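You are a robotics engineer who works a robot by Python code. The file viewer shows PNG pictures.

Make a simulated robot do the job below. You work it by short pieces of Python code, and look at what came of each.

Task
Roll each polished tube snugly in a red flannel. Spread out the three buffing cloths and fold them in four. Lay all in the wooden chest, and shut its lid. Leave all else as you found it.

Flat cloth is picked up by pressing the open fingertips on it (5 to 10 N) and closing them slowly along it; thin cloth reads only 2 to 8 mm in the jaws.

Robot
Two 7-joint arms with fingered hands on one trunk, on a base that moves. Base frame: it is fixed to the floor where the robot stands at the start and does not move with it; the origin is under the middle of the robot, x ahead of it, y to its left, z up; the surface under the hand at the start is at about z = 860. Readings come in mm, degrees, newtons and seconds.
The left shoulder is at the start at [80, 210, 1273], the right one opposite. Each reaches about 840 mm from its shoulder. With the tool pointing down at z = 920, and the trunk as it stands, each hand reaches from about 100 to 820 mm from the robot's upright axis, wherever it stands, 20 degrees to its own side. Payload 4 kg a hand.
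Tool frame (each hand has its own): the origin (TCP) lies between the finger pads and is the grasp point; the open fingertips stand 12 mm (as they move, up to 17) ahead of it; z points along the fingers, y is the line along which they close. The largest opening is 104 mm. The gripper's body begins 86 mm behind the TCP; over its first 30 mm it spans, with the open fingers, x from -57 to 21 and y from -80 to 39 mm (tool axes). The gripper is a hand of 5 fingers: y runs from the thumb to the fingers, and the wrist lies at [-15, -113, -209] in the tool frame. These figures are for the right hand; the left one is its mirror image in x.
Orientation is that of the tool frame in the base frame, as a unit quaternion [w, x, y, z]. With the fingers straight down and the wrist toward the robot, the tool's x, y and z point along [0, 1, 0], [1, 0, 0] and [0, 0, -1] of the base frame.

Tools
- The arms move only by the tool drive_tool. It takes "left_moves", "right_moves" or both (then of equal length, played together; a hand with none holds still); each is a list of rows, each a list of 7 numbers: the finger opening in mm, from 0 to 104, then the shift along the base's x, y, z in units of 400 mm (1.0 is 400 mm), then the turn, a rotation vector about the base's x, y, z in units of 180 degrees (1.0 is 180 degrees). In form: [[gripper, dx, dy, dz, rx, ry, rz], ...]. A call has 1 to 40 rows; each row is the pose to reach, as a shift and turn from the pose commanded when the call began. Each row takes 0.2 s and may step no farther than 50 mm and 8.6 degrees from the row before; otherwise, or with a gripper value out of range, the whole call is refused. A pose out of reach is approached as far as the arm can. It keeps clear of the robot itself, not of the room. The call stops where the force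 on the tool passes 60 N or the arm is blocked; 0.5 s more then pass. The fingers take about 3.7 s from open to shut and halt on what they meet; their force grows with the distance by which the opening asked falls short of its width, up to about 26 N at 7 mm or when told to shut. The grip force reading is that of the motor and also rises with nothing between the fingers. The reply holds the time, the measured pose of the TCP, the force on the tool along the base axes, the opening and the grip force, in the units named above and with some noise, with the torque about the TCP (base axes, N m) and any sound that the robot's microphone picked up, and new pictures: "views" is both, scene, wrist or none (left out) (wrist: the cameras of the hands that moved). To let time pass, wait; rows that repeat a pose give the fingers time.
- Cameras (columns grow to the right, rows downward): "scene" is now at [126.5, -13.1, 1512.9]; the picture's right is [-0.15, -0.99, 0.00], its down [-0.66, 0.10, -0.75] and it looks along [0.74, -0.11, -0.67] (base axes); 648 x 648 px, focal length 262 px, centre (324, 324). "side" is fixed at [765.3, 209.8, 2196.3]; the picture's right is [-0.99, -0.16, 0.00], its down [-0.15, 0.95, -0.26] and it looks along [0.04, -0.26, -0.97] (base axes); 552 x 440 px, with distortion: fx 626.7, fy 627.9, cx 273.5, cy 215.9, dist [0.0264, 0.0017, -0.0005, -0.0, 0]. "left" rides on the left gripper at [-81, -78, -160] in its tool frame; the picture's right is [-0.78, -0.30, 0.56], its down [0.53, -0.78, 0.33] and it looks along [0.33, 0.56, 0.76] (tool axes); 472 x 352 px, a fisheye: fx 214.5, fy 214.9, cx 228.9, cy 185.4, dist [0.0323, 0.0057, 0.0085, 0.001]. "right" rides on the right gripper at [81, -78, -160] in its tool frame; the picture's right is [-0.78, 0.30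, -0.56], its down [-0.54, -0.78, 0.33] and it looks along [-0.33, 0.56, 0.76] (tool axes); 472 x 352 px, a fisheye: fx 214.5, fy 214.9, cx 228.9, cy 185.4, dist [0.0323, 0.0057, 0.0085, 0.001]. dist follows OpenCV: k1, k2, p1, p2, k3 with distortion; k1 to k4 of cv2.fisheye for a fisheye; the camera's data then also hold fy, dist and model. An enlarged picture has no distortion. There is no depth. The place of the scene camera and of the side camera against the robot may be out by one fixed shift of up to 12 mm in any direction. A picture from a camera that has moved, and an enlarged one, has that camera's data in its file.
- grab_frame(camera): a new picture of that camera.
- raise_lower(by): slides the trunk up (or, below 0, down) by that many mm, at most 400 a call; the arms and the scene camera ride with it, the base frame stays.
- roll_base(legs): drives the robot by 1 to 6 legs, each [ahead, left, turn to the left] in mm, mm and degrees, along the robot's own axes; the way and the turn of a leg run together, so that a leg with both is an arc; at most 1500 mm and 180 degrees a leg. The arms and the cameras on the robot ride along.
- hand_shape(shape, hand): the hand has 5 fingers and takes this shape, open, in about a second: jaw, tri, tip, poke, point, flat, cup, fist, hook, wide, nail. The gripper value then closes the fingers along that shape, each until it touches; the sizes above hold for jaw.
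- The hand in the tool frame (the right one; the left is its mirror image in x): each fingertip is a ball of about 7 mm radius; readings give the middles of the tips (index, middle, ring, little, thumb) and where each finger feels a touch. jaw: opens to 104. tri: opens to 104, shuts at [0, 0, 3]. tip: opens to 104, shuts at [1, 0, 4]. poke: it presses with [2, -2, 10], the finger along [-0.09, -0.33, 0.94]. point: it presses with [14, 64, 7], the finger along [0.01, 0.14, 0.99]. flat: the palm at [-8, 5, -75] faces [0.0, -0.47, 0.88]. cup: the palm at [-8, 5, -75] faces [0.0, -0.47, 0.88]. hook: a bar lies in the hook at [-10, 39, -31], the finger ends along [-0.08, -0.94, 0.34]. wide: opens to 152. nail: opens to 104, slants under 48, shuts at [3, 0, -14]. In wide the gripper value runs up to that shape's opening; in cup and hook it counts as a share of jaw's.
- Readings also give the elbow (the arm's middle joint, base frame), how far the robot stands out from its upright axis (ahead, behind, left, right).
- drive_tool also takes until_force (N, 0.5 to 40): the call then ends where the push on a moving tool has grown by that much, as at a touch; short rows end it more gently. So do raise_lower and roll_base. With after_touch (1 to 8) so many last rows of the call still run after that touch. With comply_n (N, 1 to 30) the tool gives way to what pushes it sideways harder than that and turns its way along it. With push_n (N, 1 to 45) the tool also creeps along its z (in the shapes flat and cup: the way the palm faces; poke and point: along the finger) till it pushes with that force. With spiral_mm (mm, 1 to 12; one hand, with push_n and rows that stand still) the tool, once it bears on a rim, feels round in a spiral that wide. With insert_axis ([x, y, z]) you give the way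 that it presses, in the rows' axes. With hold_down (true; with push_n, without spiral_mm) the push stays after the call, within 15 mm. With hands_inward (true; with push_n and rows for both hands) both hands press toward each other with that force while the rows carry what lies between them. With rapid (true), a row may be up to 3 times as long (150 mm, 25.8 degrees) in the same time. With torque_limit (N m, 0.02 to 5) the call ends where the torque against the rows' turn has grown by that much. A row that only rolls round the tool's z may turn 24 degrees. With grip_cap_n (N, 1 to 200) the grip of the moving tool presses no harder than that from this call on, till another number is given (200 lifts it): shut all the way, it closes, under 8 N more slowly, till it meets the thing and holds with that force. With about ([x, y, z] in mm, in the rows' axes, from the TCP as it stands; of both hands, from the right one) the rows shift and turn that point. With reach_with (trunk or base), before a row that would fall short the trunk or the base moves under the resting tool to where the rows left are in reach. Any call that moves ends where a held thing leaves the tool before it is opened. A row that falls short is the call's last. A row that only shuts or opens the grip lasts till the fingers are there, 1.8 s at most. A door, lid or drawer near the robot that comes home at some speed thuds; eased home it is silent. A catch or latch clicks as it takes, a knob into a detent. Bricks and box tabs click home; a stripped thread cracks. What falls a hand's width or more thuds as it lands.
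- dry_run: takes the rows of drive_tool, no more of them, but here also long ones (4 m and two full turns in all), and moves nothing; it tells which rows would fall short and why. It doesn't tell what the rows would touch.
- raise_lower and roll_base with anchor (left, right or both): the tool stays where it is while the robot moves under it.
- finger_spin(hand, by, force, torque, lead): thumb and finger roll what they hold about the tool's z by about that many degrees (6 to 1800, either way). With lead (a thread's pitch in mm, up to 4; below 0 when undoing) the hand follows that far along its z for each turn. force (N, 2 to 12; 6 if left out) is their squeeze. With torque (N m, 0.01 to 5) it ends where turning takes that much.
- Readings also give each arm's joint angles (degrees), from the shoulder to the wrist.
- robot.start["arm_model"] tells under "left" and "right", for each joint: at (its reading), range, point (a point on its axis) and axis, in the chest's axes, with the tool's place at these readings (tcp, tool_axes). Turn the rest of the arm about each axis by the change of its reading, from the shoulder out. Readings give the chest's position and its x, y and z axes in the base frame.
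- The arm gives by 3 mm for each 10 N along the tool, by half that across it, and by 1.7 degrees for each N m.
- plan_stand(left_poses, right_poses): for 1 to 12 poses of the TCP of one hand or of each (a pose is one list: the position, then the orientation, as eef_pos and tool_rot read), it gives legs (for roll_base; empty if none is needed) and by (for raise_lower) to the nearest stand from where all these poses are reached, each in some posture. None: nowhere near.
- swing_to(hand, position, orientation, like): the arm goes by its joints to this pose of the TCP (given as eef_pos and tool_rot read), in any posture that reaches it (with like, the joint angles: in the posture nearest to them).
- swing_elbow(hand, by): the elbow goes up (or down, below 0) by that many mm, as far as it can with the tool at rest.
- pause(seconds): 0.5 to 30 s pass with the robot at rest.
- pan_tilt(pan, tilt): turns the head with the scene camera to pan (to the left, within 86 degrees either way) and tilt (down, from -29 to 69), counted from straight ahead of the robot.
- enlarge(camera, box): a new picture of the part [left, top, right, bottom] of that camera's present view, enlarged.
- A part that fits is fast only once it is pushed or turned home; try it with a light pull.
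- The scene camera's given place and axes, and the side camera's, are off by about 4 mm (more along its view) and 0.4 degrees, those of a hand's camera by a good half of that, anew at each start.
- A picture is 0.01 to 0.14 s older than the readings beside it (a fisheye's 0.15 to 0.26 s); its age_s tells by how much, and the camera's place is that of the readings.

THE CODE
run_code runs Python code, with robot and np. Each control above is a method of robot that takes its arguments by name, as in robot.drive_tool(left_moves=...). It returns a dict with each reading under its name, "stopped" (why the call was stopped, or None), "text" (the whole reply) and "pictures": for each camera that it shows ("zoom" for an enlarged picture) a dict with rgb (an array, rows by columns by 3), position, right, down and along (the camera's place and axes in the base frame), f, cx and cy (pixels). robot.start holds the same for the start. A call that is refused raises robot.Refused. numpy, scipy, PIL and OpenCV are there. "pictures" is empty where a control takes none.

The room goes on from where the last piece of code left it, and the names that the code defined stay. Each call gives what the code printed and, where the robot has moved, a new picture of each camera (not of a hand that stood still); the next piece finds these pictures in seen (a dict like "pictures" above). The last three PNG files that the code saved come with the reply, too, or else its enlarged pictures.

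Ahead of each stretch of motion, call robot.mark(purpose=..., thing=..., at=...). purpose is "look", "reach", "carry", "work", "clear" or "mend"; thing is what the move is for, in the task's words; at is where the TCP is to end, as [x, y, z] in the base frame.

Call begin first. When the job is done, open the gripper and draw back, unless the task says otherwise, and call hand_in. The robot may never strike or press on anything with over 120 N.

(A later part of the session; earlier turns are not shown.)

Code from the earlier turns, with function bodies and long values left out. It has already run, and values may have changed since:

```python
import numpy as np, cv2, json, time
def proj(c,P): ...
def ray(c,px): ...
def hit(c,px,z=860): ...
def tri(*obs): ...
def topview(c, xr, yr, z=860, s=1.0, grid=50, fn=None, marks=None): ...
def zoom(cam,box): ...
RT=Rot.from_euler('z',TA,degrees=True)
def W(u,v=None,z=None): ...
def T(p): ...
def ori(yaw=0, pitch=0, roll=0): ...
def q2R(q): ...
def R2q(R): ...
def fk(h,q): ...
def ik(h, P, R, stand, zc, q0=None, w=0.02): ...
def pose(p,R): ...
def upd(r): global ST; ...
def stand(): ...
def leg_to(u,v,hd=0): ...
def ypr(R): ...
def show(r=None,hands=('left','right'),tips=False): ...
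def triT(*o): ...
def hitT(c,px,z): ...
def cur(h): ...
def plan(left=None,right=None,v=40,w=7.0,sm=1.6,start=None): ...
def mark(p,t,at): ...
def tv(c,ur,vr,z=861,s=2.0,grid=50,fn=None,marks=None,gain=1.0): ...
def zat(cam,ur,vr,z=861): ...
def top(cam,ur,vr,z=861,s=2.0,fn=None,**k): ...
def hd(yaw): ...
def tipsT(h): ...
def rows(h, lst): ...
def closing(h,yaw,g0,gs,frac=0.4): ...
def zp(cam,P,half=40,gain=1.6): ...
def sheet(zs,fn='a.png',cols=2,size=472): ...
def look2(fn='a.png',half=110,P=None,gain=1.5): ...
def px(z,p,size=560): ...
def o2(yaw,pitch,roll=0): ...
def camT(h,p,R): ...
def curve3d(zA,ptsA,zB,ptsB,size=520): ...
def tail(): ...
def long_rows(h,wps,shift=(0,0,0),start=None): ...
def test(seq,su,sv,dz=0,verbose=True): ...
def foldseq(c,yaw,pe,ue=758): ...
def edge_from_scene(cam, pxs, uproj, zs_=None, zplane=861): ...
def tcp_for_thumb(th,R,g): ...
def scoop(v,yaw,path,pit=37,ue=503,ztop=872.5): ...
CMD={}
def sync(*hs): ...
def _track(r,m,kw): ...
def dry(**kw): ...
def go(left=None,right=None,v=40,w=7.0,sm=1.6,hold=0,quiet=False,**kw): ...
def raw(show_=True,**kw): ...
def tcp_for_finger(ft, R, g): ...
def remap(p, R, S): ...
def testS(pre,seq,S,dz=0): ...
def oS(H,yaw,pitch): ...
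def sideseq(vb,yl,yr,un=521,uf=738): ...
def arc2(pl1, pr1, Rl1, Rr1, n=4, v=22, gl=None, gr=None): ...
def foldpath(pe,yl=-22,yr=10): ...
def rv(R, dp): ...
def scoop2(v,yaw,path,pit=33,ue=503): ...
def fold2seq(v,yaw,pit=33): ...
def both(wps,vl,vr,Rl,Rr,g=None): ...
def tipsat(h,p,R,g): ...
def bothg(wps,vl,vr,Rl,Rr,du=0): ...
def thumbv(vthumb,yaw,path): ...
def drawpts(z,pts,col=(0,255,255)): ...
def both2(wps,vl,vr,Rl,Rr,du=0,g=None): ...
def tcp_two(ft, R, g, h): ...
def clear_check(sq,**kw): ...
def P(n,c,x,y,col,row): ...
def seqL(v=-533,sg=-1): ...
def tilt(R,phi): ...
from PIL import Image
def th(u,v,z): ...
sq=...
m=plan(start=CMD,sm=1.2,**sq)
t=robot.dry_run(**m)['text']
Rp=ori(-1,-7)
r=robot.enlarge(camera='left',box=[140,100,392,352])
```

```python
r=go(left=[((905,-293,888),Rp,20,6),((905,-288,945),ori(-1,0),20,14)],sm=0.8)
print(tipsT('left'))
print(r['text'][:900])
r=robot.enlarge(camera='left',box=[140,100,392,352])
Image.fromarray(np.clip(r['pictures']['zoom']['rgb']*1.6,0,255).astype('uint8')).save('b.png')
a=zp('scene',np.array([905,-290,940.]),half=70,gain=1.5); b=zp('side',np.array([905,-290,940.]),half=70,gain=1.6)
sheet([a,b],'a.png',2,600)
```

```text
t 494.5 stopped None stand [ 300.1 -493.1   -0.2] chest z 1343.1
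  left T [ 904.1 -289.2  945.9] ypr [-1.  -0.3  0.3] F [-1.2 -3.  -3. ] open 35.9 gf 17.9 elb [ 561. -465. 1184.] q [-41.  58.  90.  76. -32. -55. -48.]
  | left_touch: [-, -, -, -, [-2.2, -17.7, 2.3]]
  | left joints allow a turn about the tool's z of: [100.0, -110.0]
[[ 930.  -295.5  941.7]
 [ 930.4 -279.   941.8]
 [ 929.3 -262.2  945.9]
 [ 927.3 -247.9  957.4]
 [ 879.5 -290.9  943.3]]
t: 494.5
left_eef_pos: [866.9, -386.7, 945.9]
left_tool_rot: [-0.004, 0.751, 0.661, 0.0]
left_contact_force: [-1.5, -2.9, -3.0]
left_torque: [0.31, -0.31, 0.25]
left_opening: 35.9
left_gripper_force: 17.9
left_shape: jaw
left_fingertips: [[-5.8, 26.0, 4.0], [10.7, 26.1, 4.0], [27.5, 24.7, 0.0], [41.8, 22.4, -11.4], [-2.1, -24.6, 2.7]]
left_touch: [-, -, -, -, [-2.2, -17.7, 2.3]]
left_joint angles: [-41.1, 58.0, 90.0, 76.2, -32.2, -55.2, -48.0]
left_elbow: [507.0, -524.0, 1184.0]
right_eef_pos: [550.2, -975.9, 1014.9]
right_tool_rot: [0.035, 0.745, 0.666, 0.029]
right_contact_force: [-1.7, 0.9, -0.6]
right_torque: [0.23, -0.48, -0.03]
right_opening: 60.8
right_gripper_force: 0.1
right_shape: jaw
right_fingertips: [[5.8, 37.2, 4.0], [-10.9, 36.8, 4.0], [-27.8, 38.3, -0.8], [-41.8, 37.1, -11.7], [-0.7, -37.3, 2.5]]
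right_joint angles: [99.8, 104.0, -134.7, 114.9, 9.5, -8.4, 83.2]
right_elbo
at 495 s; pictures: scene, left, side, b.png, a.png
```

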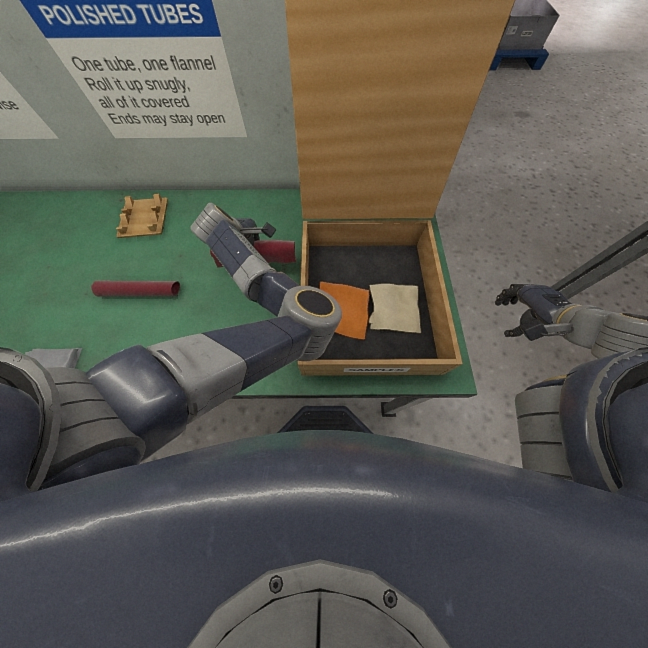

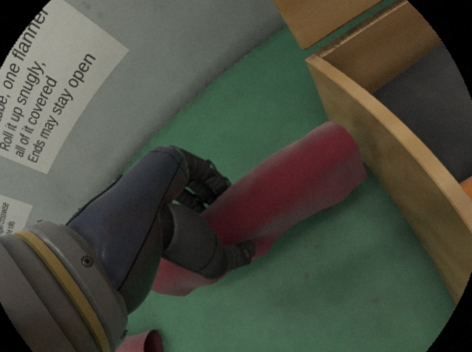

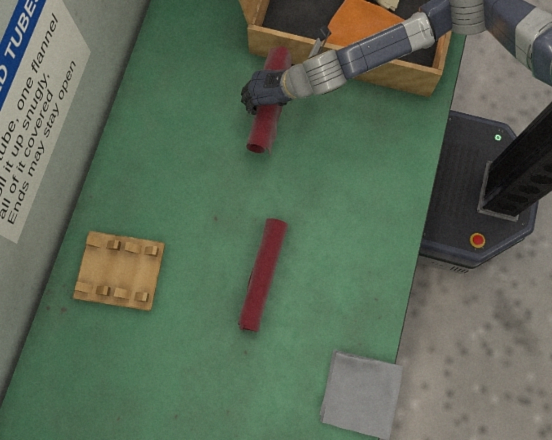

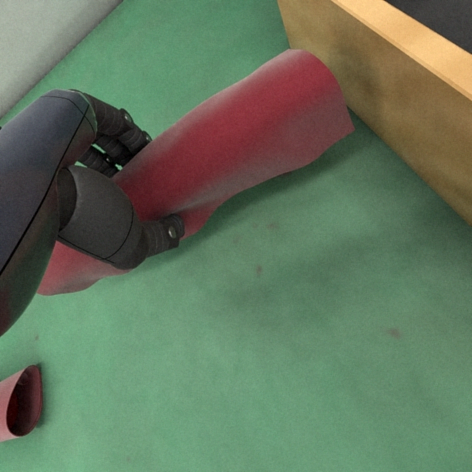

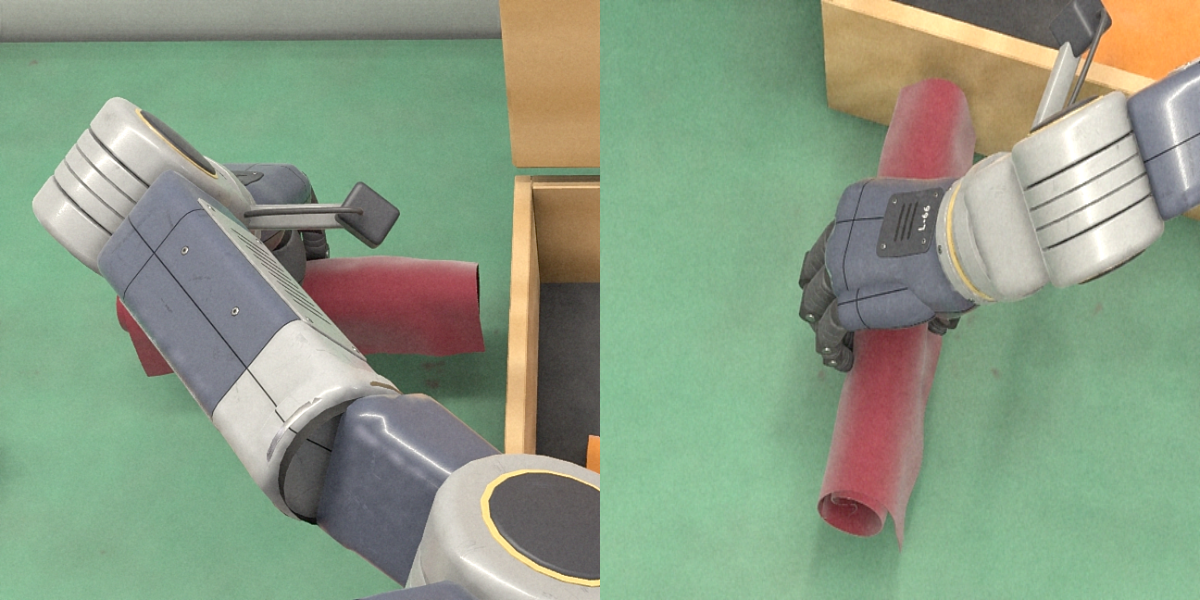

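```python
r=robot.pause(seconds=1.5); upd(r); show(r)
print([l for l in r['text'].split('\n') if l.startswith('left_fingertips') or l.startswith('left_torque')])
zl=robot.enlarge(camera='left',box=[280,110,380,210])['pictures']['zoom']
zs=robot.enlarge(camera='scene',box=[255,225,305,275])['pictures']['zoom']
for z,n in ((zs,'a'),(zl,'b')):
    Image.fromarray(np.clip(z['rgb']*1.7,0,255).astype('uint8')).save(n+'.png')
```

```text
t 497.0 stopped None stand [ 300.1 -493.1   -0.2] chest z 1343.1
  left T [ 904.5 -289.2  945.4] ypr [-1.   0.1  0.3] F [-1.  -2.8 -3.3] open 34.4 gf 18.3 elb [ 560. -465. 1183.] q [-41.  58.  90.  76. -32. -55. -48.]
  right T [ 654.  -909.6 1014.9] ypr [-0.1  5.2 -0.2] F [-1.8  0.7 -0.5] open 60.8 gf 0.2 elb [ 318. -984. 1429.] q [ 100.  104. -135.  115.   10.   -8.   83.]
  | left_mean force: [-1.3, -2.73, -3.36]
  | left_touch: [-, -, -, -, [-2.4, -17.2, 1.4]]
  | right_mean force: [-1.68, 0.92, -0.54]
['left_torque: [0.24, -0.33, 0.24]', 'left_fingertips: [[-4.9, 26.2, 3.3], [10.7, 24.8, 4.0], [27.2, 24.0, 0.4], [40.9, 21.2, -12.9], [-3.6, -24.9, 2.3]]']
at 497 s; pictures: scene, side, a.png, b.png
```

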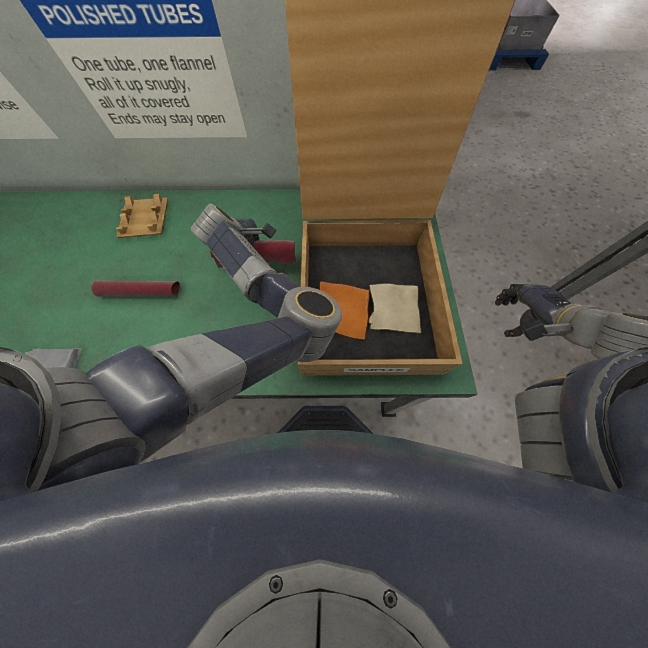

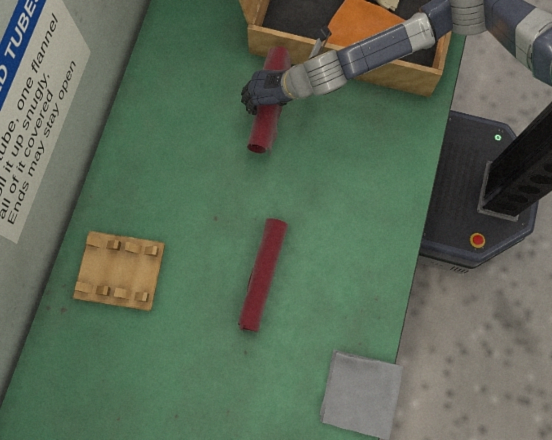

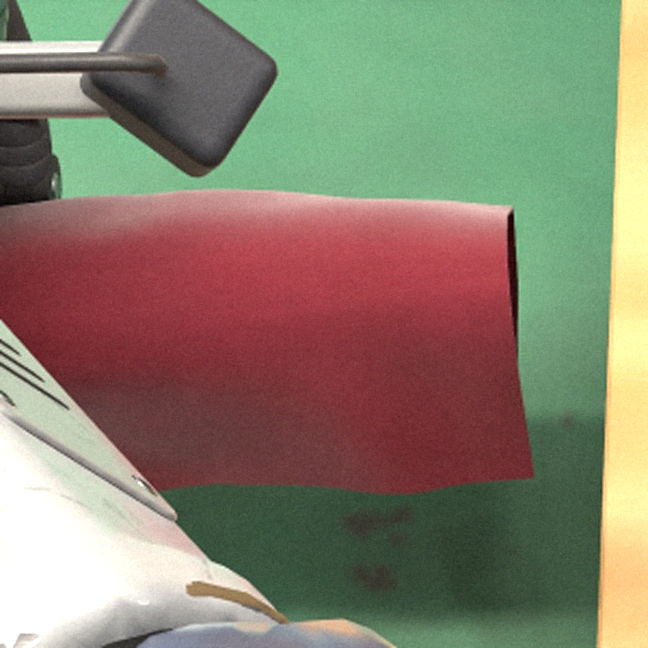

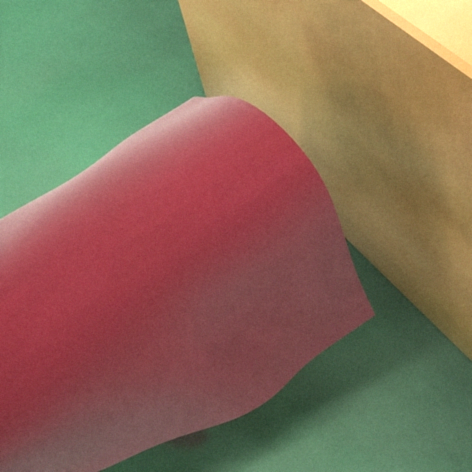

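```python
print(triT((zs,(533,477)),(zl,(374,315))))
V=-615
s1={'left':[((905,-289,1010),ori(-1,2),20,18),((906,-330,1045),ori(-1,4),20,22),((912,-560,1045),ori(0,10),20,28),((922,V,1010),ori(0,16),20,20),((927,V,935),ori(0,21),20,14)]}
m=plan(start=CMD,sm=1.2,**s1); t=robot.dry_run(**m)['text']; print(len(m['left_moves']),t[:100])
assert 'every row is in reach' in t
mark('carry','polished tube rolled in red flannel',(890,V,892))
r=go(**s1,sm=1.2)
print([l for l in r['text'].split('\n') if l.startswith('left_fingertips')])
r=robot.enlarge(camera='left',box=[140,70,422,352])
Image.fromarray(np.clip(r['pictures']['zoom']['rgb']*1.6,0,255).astype('uint8')).save('b.png')
a=zp('scene',np.array([925,V,920.]),half=60,gain=1.6); b=zp('right',np.array([925,V-80,920.]),half=50,gain=1.8)
sheet([a,b],'a.png',2,600)
```

```text
(array([ 887.3, -413.1,  910.8]), array([0.4, 0.4]))
25 every row is in reach
left fingertips at the last pose, as now bent (base frame): [[878.0, -721.0, 9
t 502.9 stopped None stand [ 300.1 -493.1   -0.2] chest z 1343.9
  left T [ 926.3 -615.1  936.2] ypr [ 0.1 20.8  0.1] F [-0.2 -1.5 -5. ] open 33.8 gf 17.7 elb [ 466. -500. 1153.] q [-64.  52.  68.  44. -94. -28.  54.]
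  | left_touch: [-, -, -, -, [-1.9, -19.5, -0.3]]
  | left joints allow a turn about the tool's z of: [0.0, -40.0]
['left_fingertips: [[-5.3, 24.2, 4.3], [10.7, 24.8, 4.0], [27.2, 24.0, 0.4], [40.9, 21.2, -12.9], [-3.6, -24.9, 2.3]]']
at 503 s; pictures: scene, left, side, b.png, a.png
```

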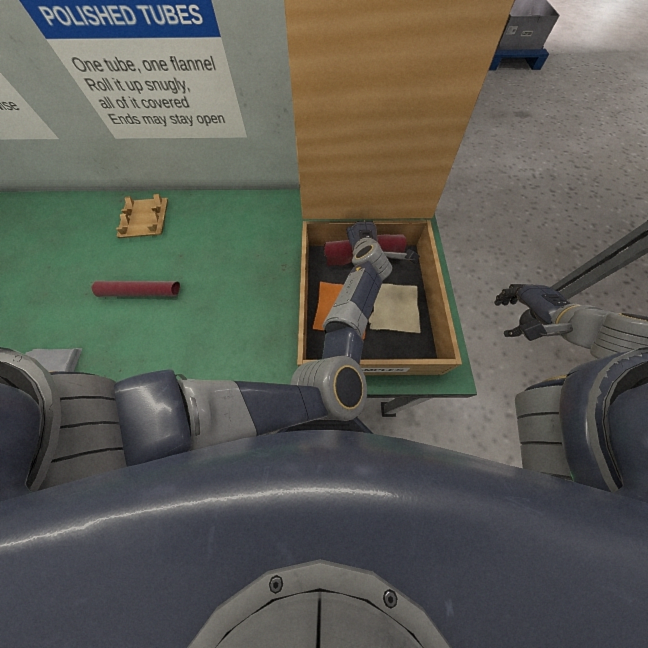

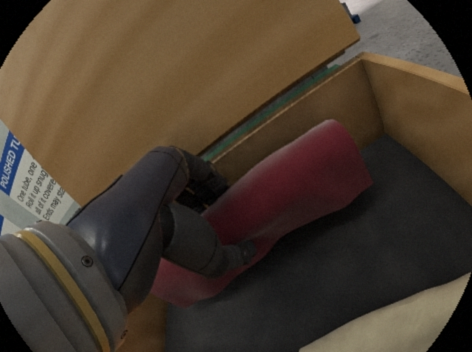

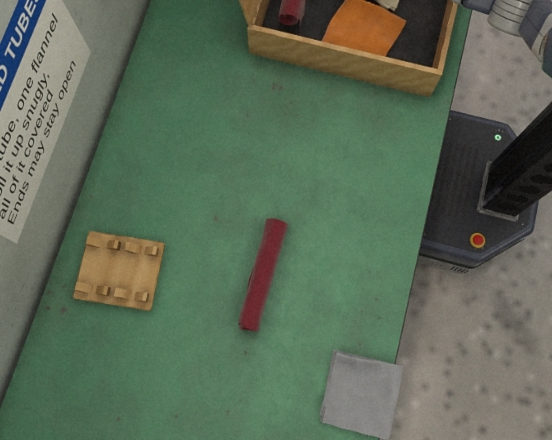

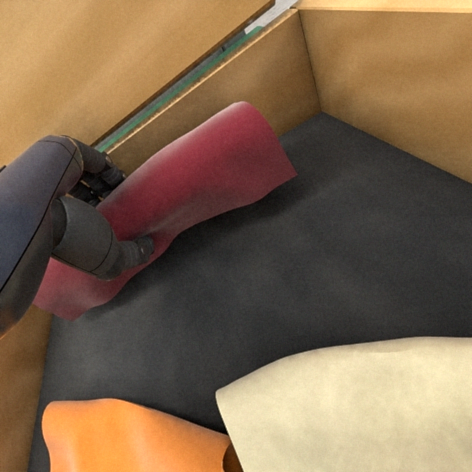

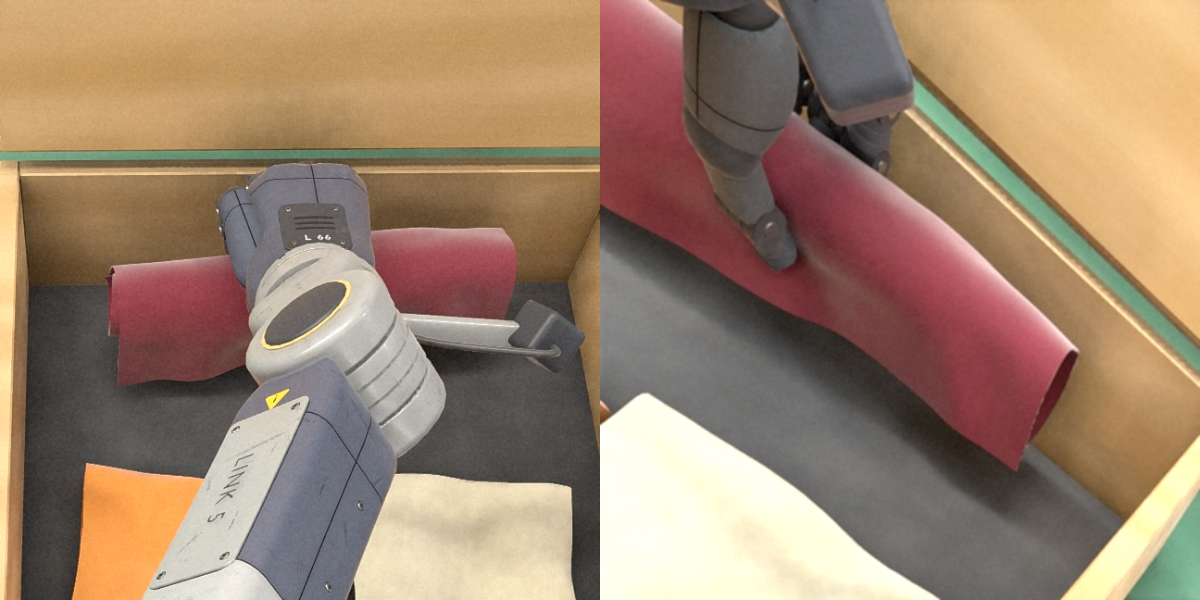

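```python
zs=robot.enlarge(camera='scene',box=[315,205,415,305])['pictures']['zoom']
zl=robot.enlarge(camera='left',box=[140,100,392,352])['pictures']['zoom']
zr=robot.enlarge(camera='right',box=[90,0,230,140])['pictures']['zoom']
zd=robot.enlarge(camera='side',box=[255,0,325,50])['pictures']['zoom']
for z,n in ((zs,'a'),(zl,'b'),(zd,'c')):
    Image.fromarray(np.clip(z['rgb']*1.8,0,255).astype('uint8')).save(n+'.png')
print([ (j['range']) for j in robot.start['arm_model']['left']['joints']] if 'joints' in robot.start['arm_model']['left'] else robot.start['arm_model']['left'].keys())
```

```text
dict_keys(['at', 'range', 'point', 'axis', 'slides', 'tcp', 'tool_axes'])
at 503 s; pictures: a.png, b.png, c.png
```

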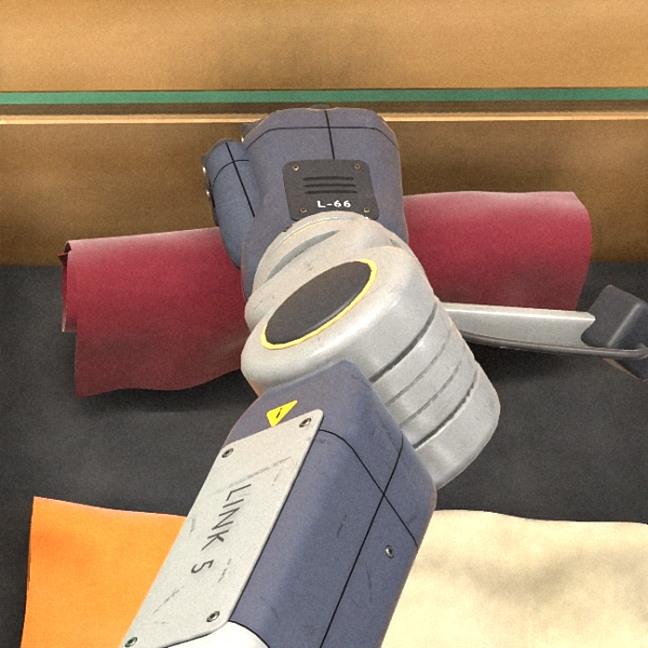

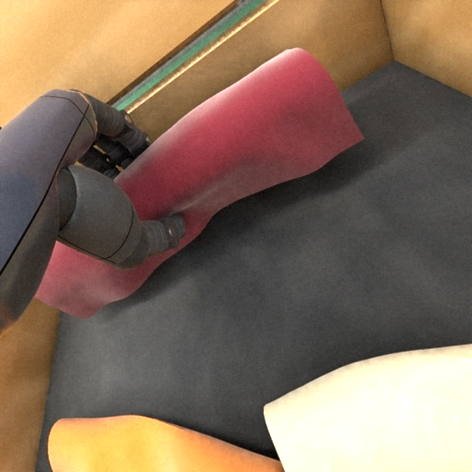

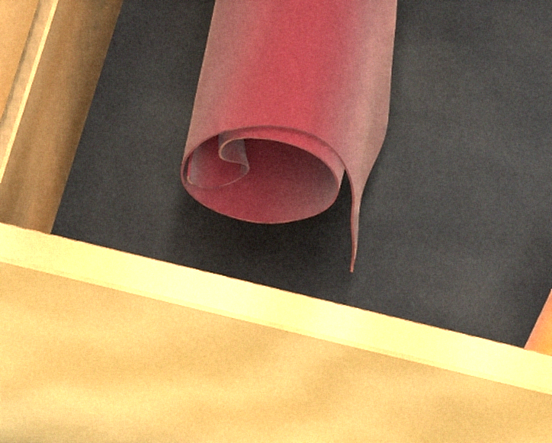

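```python
print(robot.start['arm_model']['left']['range'])
Image.fromarray(np.clip(zr['rgb']*1.8,0,255).astype('uint8')).save('a.png')
print('left tail corner',triT((zs,(76,397)),(zd,(352,272))))
print('left end centre',triT((zs,(70,287)),(zd,(262,175))))
print('right tail corner',triT((zs,(572,322)),(zl,(365,139))))
s2={'left':[((926,V,918),ori(0,22),20,8),((912,V,904),ori(0,22),20,6),((890,V,893),ori(0,22),20,6)]}
dry(**s2,sm=1.0)
```

```text
[[-107.0, 107.0], [-66.0, 124.0], [-147.0, 147.0], [2.0, 147.0], [-164.0, 164.0], [-115.0, 115.0], [-172.0, 172.0]]
left tail corner (array([ 892.9, -504. ,  879.1]), array([1.5, 1.5]))
left end centre (array([ 921. , -500.9,  924. ]), array([1.7, 1.7]))
right tail corner (array([ 906.6, -735.3,  914.3]), array([2.6, 2.6]))
11 rows: every row is in reach
at 503 s; pictures: scene, side, a.png
```

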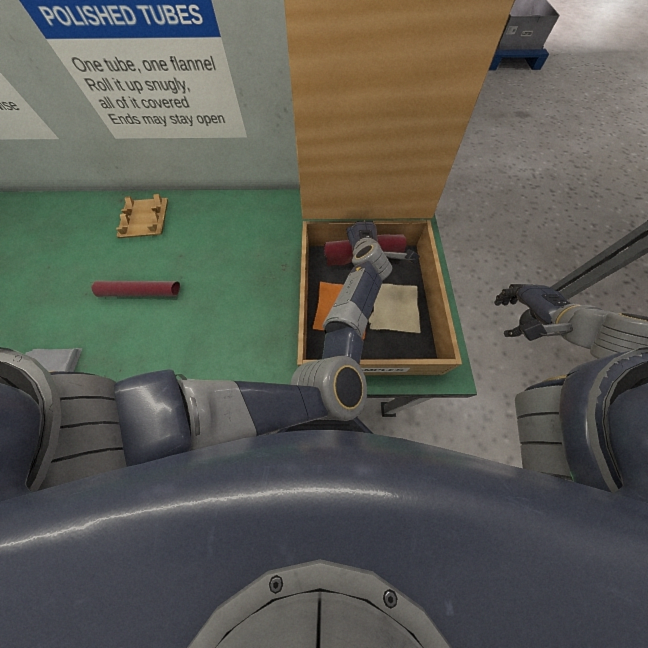

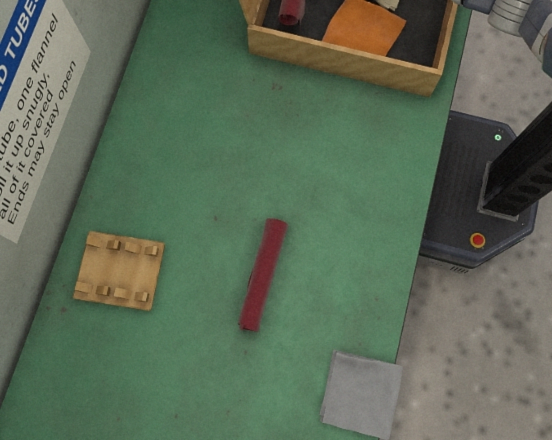

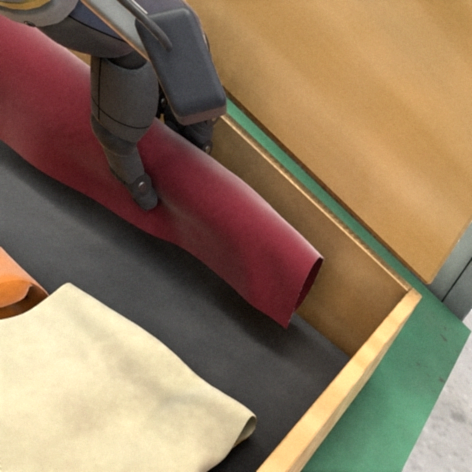

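```python
from scipy.spatial.transform import Rotation as Ro
def lev(R,a): return Ro.from_rotvec(RT.apply([1,0,0])*np.radians(a))*R
s2={'left':[((931,V,921),lev(ori(-2,25),4),20,7),((929,V,912),lev(ori(-2,26),5),20,5),((914,V,900),lev(ori(-2,26),4),20,5),((895,V,892.5),lev(ori(-2,25),3),20,5)]}
m=plan(start=CMD,sm=0.8,**s2); t=robot.dry_run(**m)['text']; print(len(m['left_moves']),t[:200])
assert 'every row is in reach' in t
r=go(**s2,sm=0.8)
print(tipsT('left'))
r=robot.enlarge(camera='left',box=[140,100,392,352])
Image.fromarray(np.clip(r['pictures']['zoom']['rgb']*1.8,0,255).astype('uint8')).save('b.png')
zd=robot.enlarge(camera='side',box=[265,0,335,50])['pictures']['zoom']
Image.fromarray(np.clip(zd['rgb']*1.9,0,255).astype('uint8')).save('c.png')
a=zp('scene',np.array([895,V,890.]),half=55,gain=1.6); b=zp('right',np.array([895,V-90,890.]),half=40,gain=1.9)
sheet([a,b],'a.png',2,600)
```

```text
13 every row is in reach
left fingertips at the last pose, as now bent (base frame): [[845.0, -718.0, 900.0], [847.0, -703.0, 901.0], [847.0, -687.0, 905.0], [841.0, -671.0, 915.0], [800.0, -709.0, 880.0
t 506.1 stopped None stand [ 300.1 -493.1   -0.2] chest z 1343.5
  left T [ 894.8 -615.1  895. ] ypr [-2.  25.3  2.9] F [ 1.5 -1.7  0.2] open 33.6 gf 18.3 elb [ 441. -470. 1116.] q [ -68.   42.   61.   43. -103.  -28.   73.]
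  | left_touch: [-, -, -, -, [-6.4, -25.1, 9.7]]
  | left joints allow a turn about the tool's z of: [10.0, -40.0]
[[ 920.3 -622.   902.5]
 [ 919.3 -605.7  902.5]
 [ 917.6 -589.3  906.3]
 [ 909.9 -575.8  917.8]
 [ 874.1 -617.   882.5]]
at 506 s; pictures: scene, left, side, b.png, c.png, a.png
```

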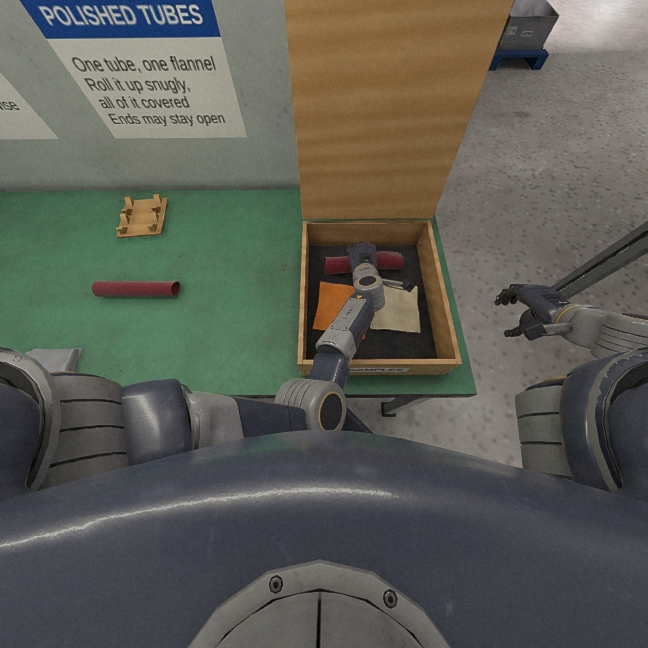

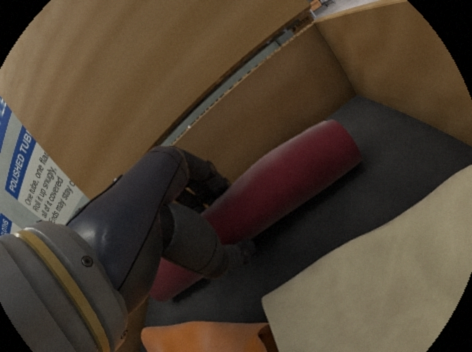

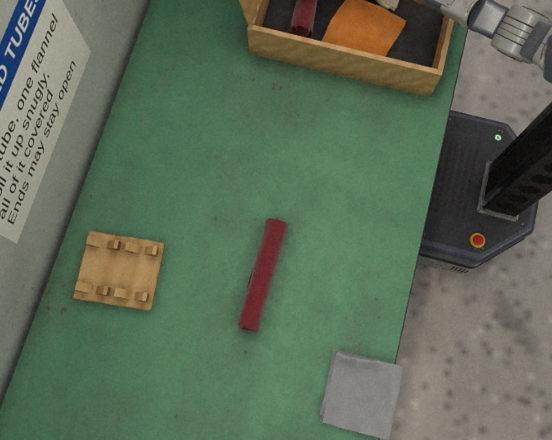

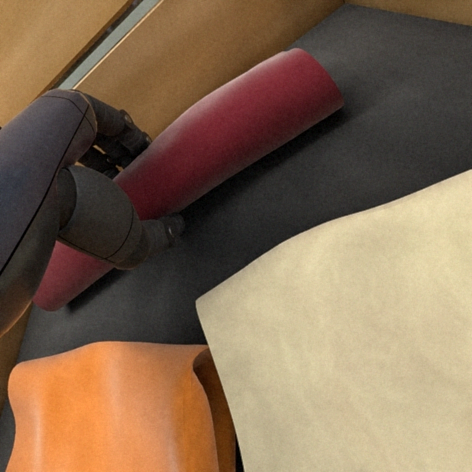

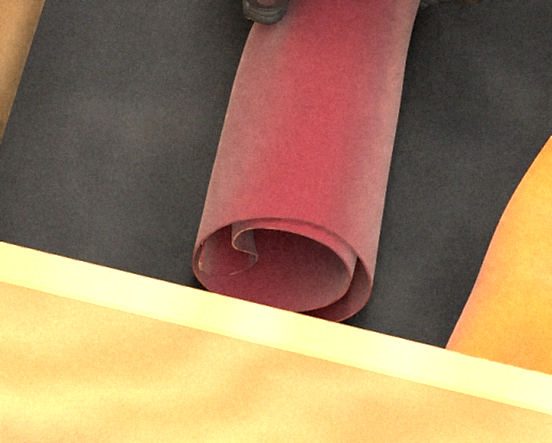

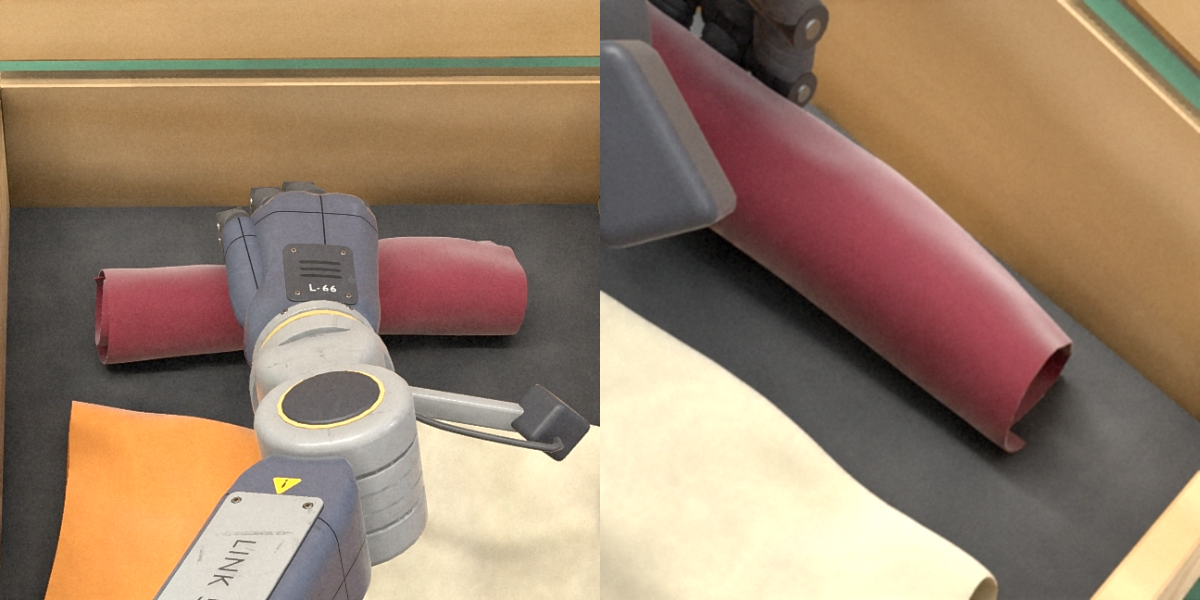

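```python
s3={'left':[((889,V,892.5),lev(ori(-2,24),1),20,3),((888,V,893),lev(ori(-2,20),0),42,2),((886,V,896),ori(-2,8),60,3)]}
m=plan(start=CMD,sm=0.5,**s3); t=robot.dry_run(**m)['text']; print(np.round(m['left_moves'],3)[:,0],t[:200])
assert 'every row is in reach' in t
r=go(**s3,sm=0.5)
print(tipsT('left'))
def views(c):
    r=robot.enlarge(camera='left',box=[140,100,392,352])
    Image.fromarray(np.clip(r['pictures']['zoom']['rgb']*1.8,0,255).astype('uint8')).save('b.png')
    zd=robot.enlarge(camera='side',box=[270,0,340,50])['pictures']['zoom']
    Image.fromarray(np.clip(zd['rgb']*1.9,0,255).astype('uint8')).save('c.png')
    a=zp('scene',np.array([c,V,890.]),half=55,gain=1.6); b=zp('right',np.array([c,V-90,890.]),half=40,gain=1.9)
    sheet([a,b],'a.png',2,600)
views(888)
```

```text
[20.    20.    24.421 29.895 35.368 40.842 46.316 51.789 57.263 60.   ] every row is in reach
left fingertips at the last pose, as now bent (base frame): [[838.0, -717.0, 896.0], [839.0, -701.0, 896.0], [840.0, -685.0, 900.0], [837.0, -670.0, 911.0], [789.0, -708.0, 890.0
t 508.5 stopped None stand [ 300.1 -493.1   -0.2] chest z 1343.9
  left T [ 885.4 -614.8  896.8] ypr [-2.1  8.   0. ] F [ 0.1 -2.3 -1.2] open 59.1 gf 0.0 elb [ 463. -514. 1170.] q [-66.  55.  80.  45. -82. -31.  33.]
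  | left joints allow a turn about the tool's z of: [0.0, -40.0]
[[ 922.9 -621.4  897.5]
 [ 923.2 -603.8  898. ]
 [ 923.9 -589.   902. ]
 [ 924.9 -574.2  914.3]
 [ 847.6 -614.2  888.2]]
at 509 s; pictures: scene, left, side, b.png, c.png, a.png
```

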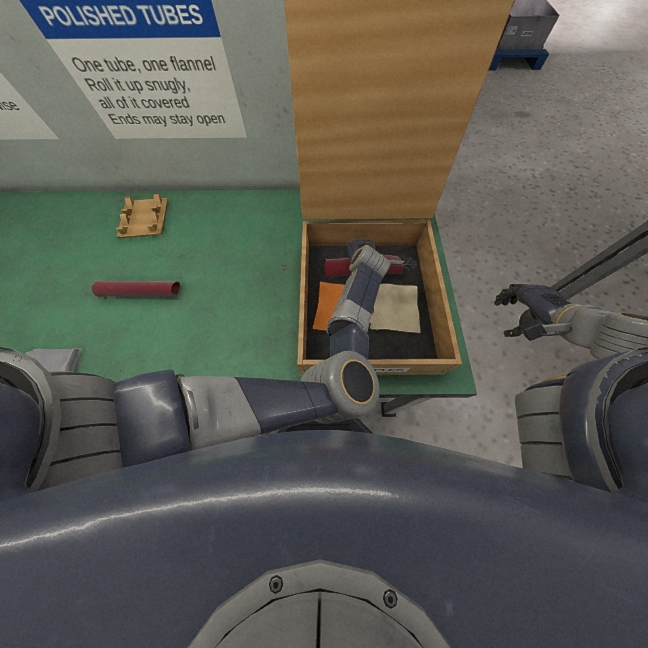

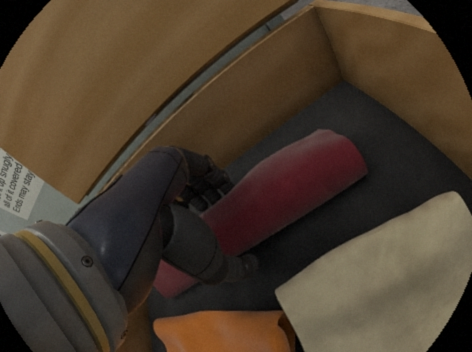

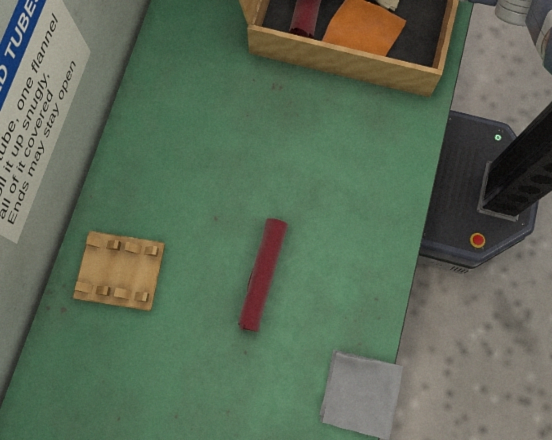

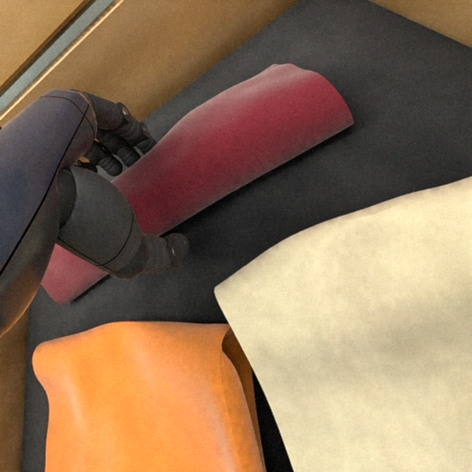

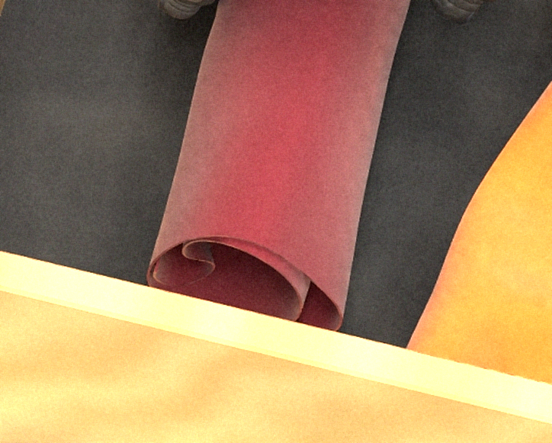

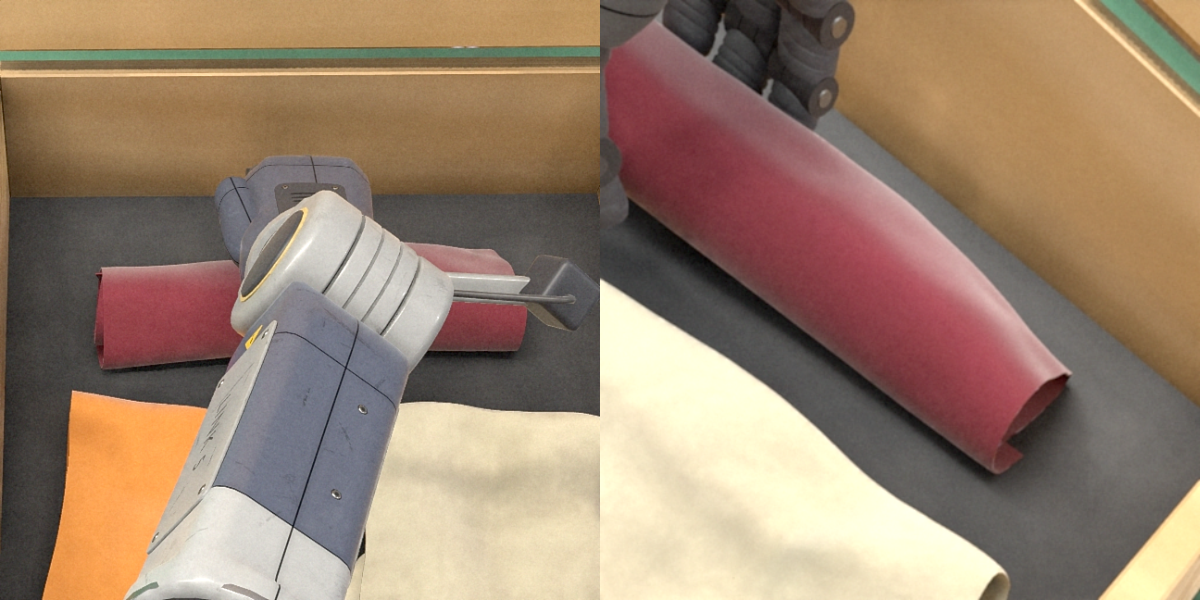

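```python
top('side',(820,960),(-600,-470),z=893,s=4.0,fn='a.png',gain=1.8)
top('scene',(820,960),(-770,-470),z=893,s=3.0,fn='b.png',gain=1.6)
top('right',(820,960),(-770,-560),z=893,s=3.0,fn='c.png',gain=1.8)
```

```text
at 509 s; pictures: a.png, b.png, c.png
```

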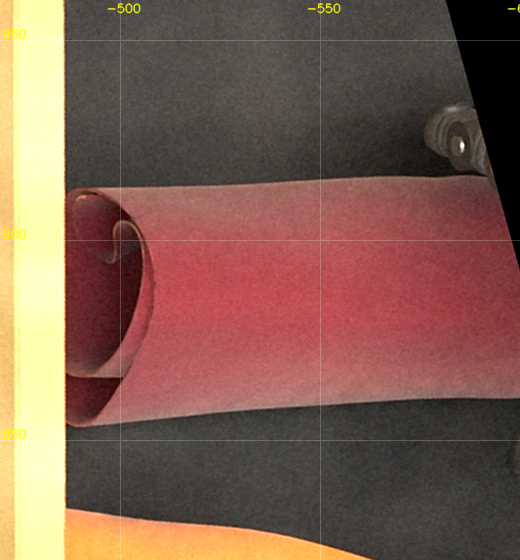

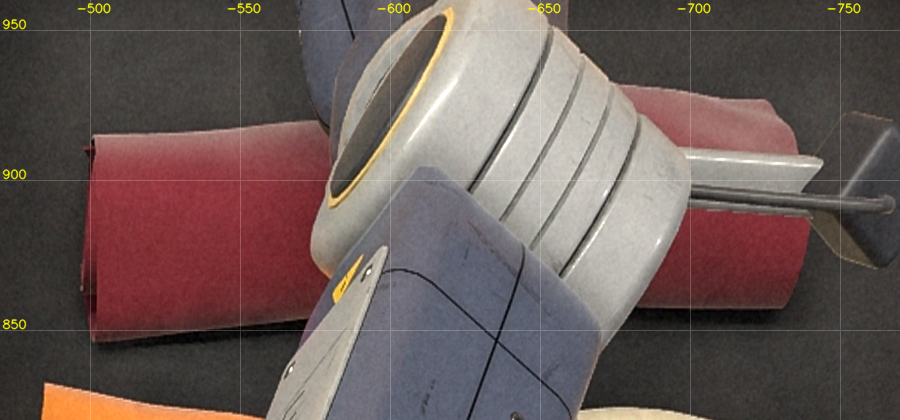

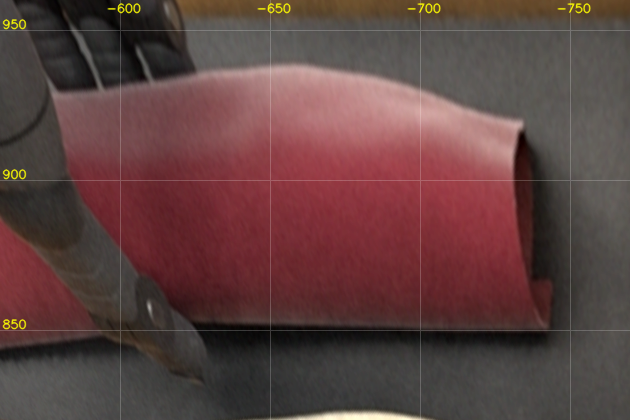

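```python
def ft(u,z,pit,g,v=V):
    R=ori(-2,pit); t=tipsat('left',np.zeros(3),R,g); m=t[:2].mean(0)
    return (np.array([u-m[0],v,z-m[2]]),R,g)
s4={'left':[ft(917.5,899,6,62)+(3,),ft(909,905.5,2,64)+(4,),ft(900.5,910.5,-1,66)+(4,),ft(893.5,913.5,-3,68)+(4,),ft(903,923,-4,68)+(8,),ft(919,908,-6,68)+(10,),((879,V,891),ori(-2,-7),66,8)]}
for w in s4['left']: print(np.round(w[0]),tipsat('left',w[0],w[1],w[2])[4])
m=plan(start=CMD,sm=0.5,**s4); t=robot.dry_run(**m)['text']; print(len(m['left_moves']),t[:200])
assert 'every row is in reach' in t
mark('mend','polished tube rolled in red flannel',(879,V,891))
r=go(**s4,sm=0.5)
print(tipsT('left'))
views(880)
top('side',(820,960),(-600,-470),z=893,s=4.0,fn='c.png',gain=1.8)
```

```text
[ 879. -615.  898.] [ 840. -614.  892.]
[ 870. -615.  908.] [ 830. -614.  904.]
[ 860. -615.  915.] [ 819. -614.  913.]
[ 852. -615.  919.] [ 810. -614.  919.]
[ 862. -615.  930.] [ 820. -614.  930.]
[ 878. -615.  916.] [ 837. -614.  918.]
[ 879 -615  891] [ 838. -614.  894.]
19 every row is in reach
left fingertips at the last pose, as now bent (base frame): [[840.0, -719.0, 883.0], [843.0, -702.0, 883.0], [847.0, -687.0, 887.0], [852.0, -672.0, 899.0], [768.0, -702.0, 893.0
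t 512.7 stopped None stand [ 300.1 -493.1   -0.2] chest z 1342.9
  left T [ 878.8 -614.8  892. ] ypr [-2.  -7.2  0.2] F [ 0.5 -1.1 -1.4] open 66.6 gf 0.0 elb [ 514. -514. 1202.] q [-56.  62.  82.  34. -81. -44.  25.]
  | left joints allow a turn about the tool's z of: [70.0, -20.0]
[[ 917.9 -622.2  882.7]
 [ 919.1 -605.4  883.1]
 [ 920.6 -589.2  886.9]
 [ 919.9 -574.2  899.3]
 [ 837.3 -613.7  894.1]]
at 513 s; pictures: scene, left, side, b.png, a.png, c.png
```

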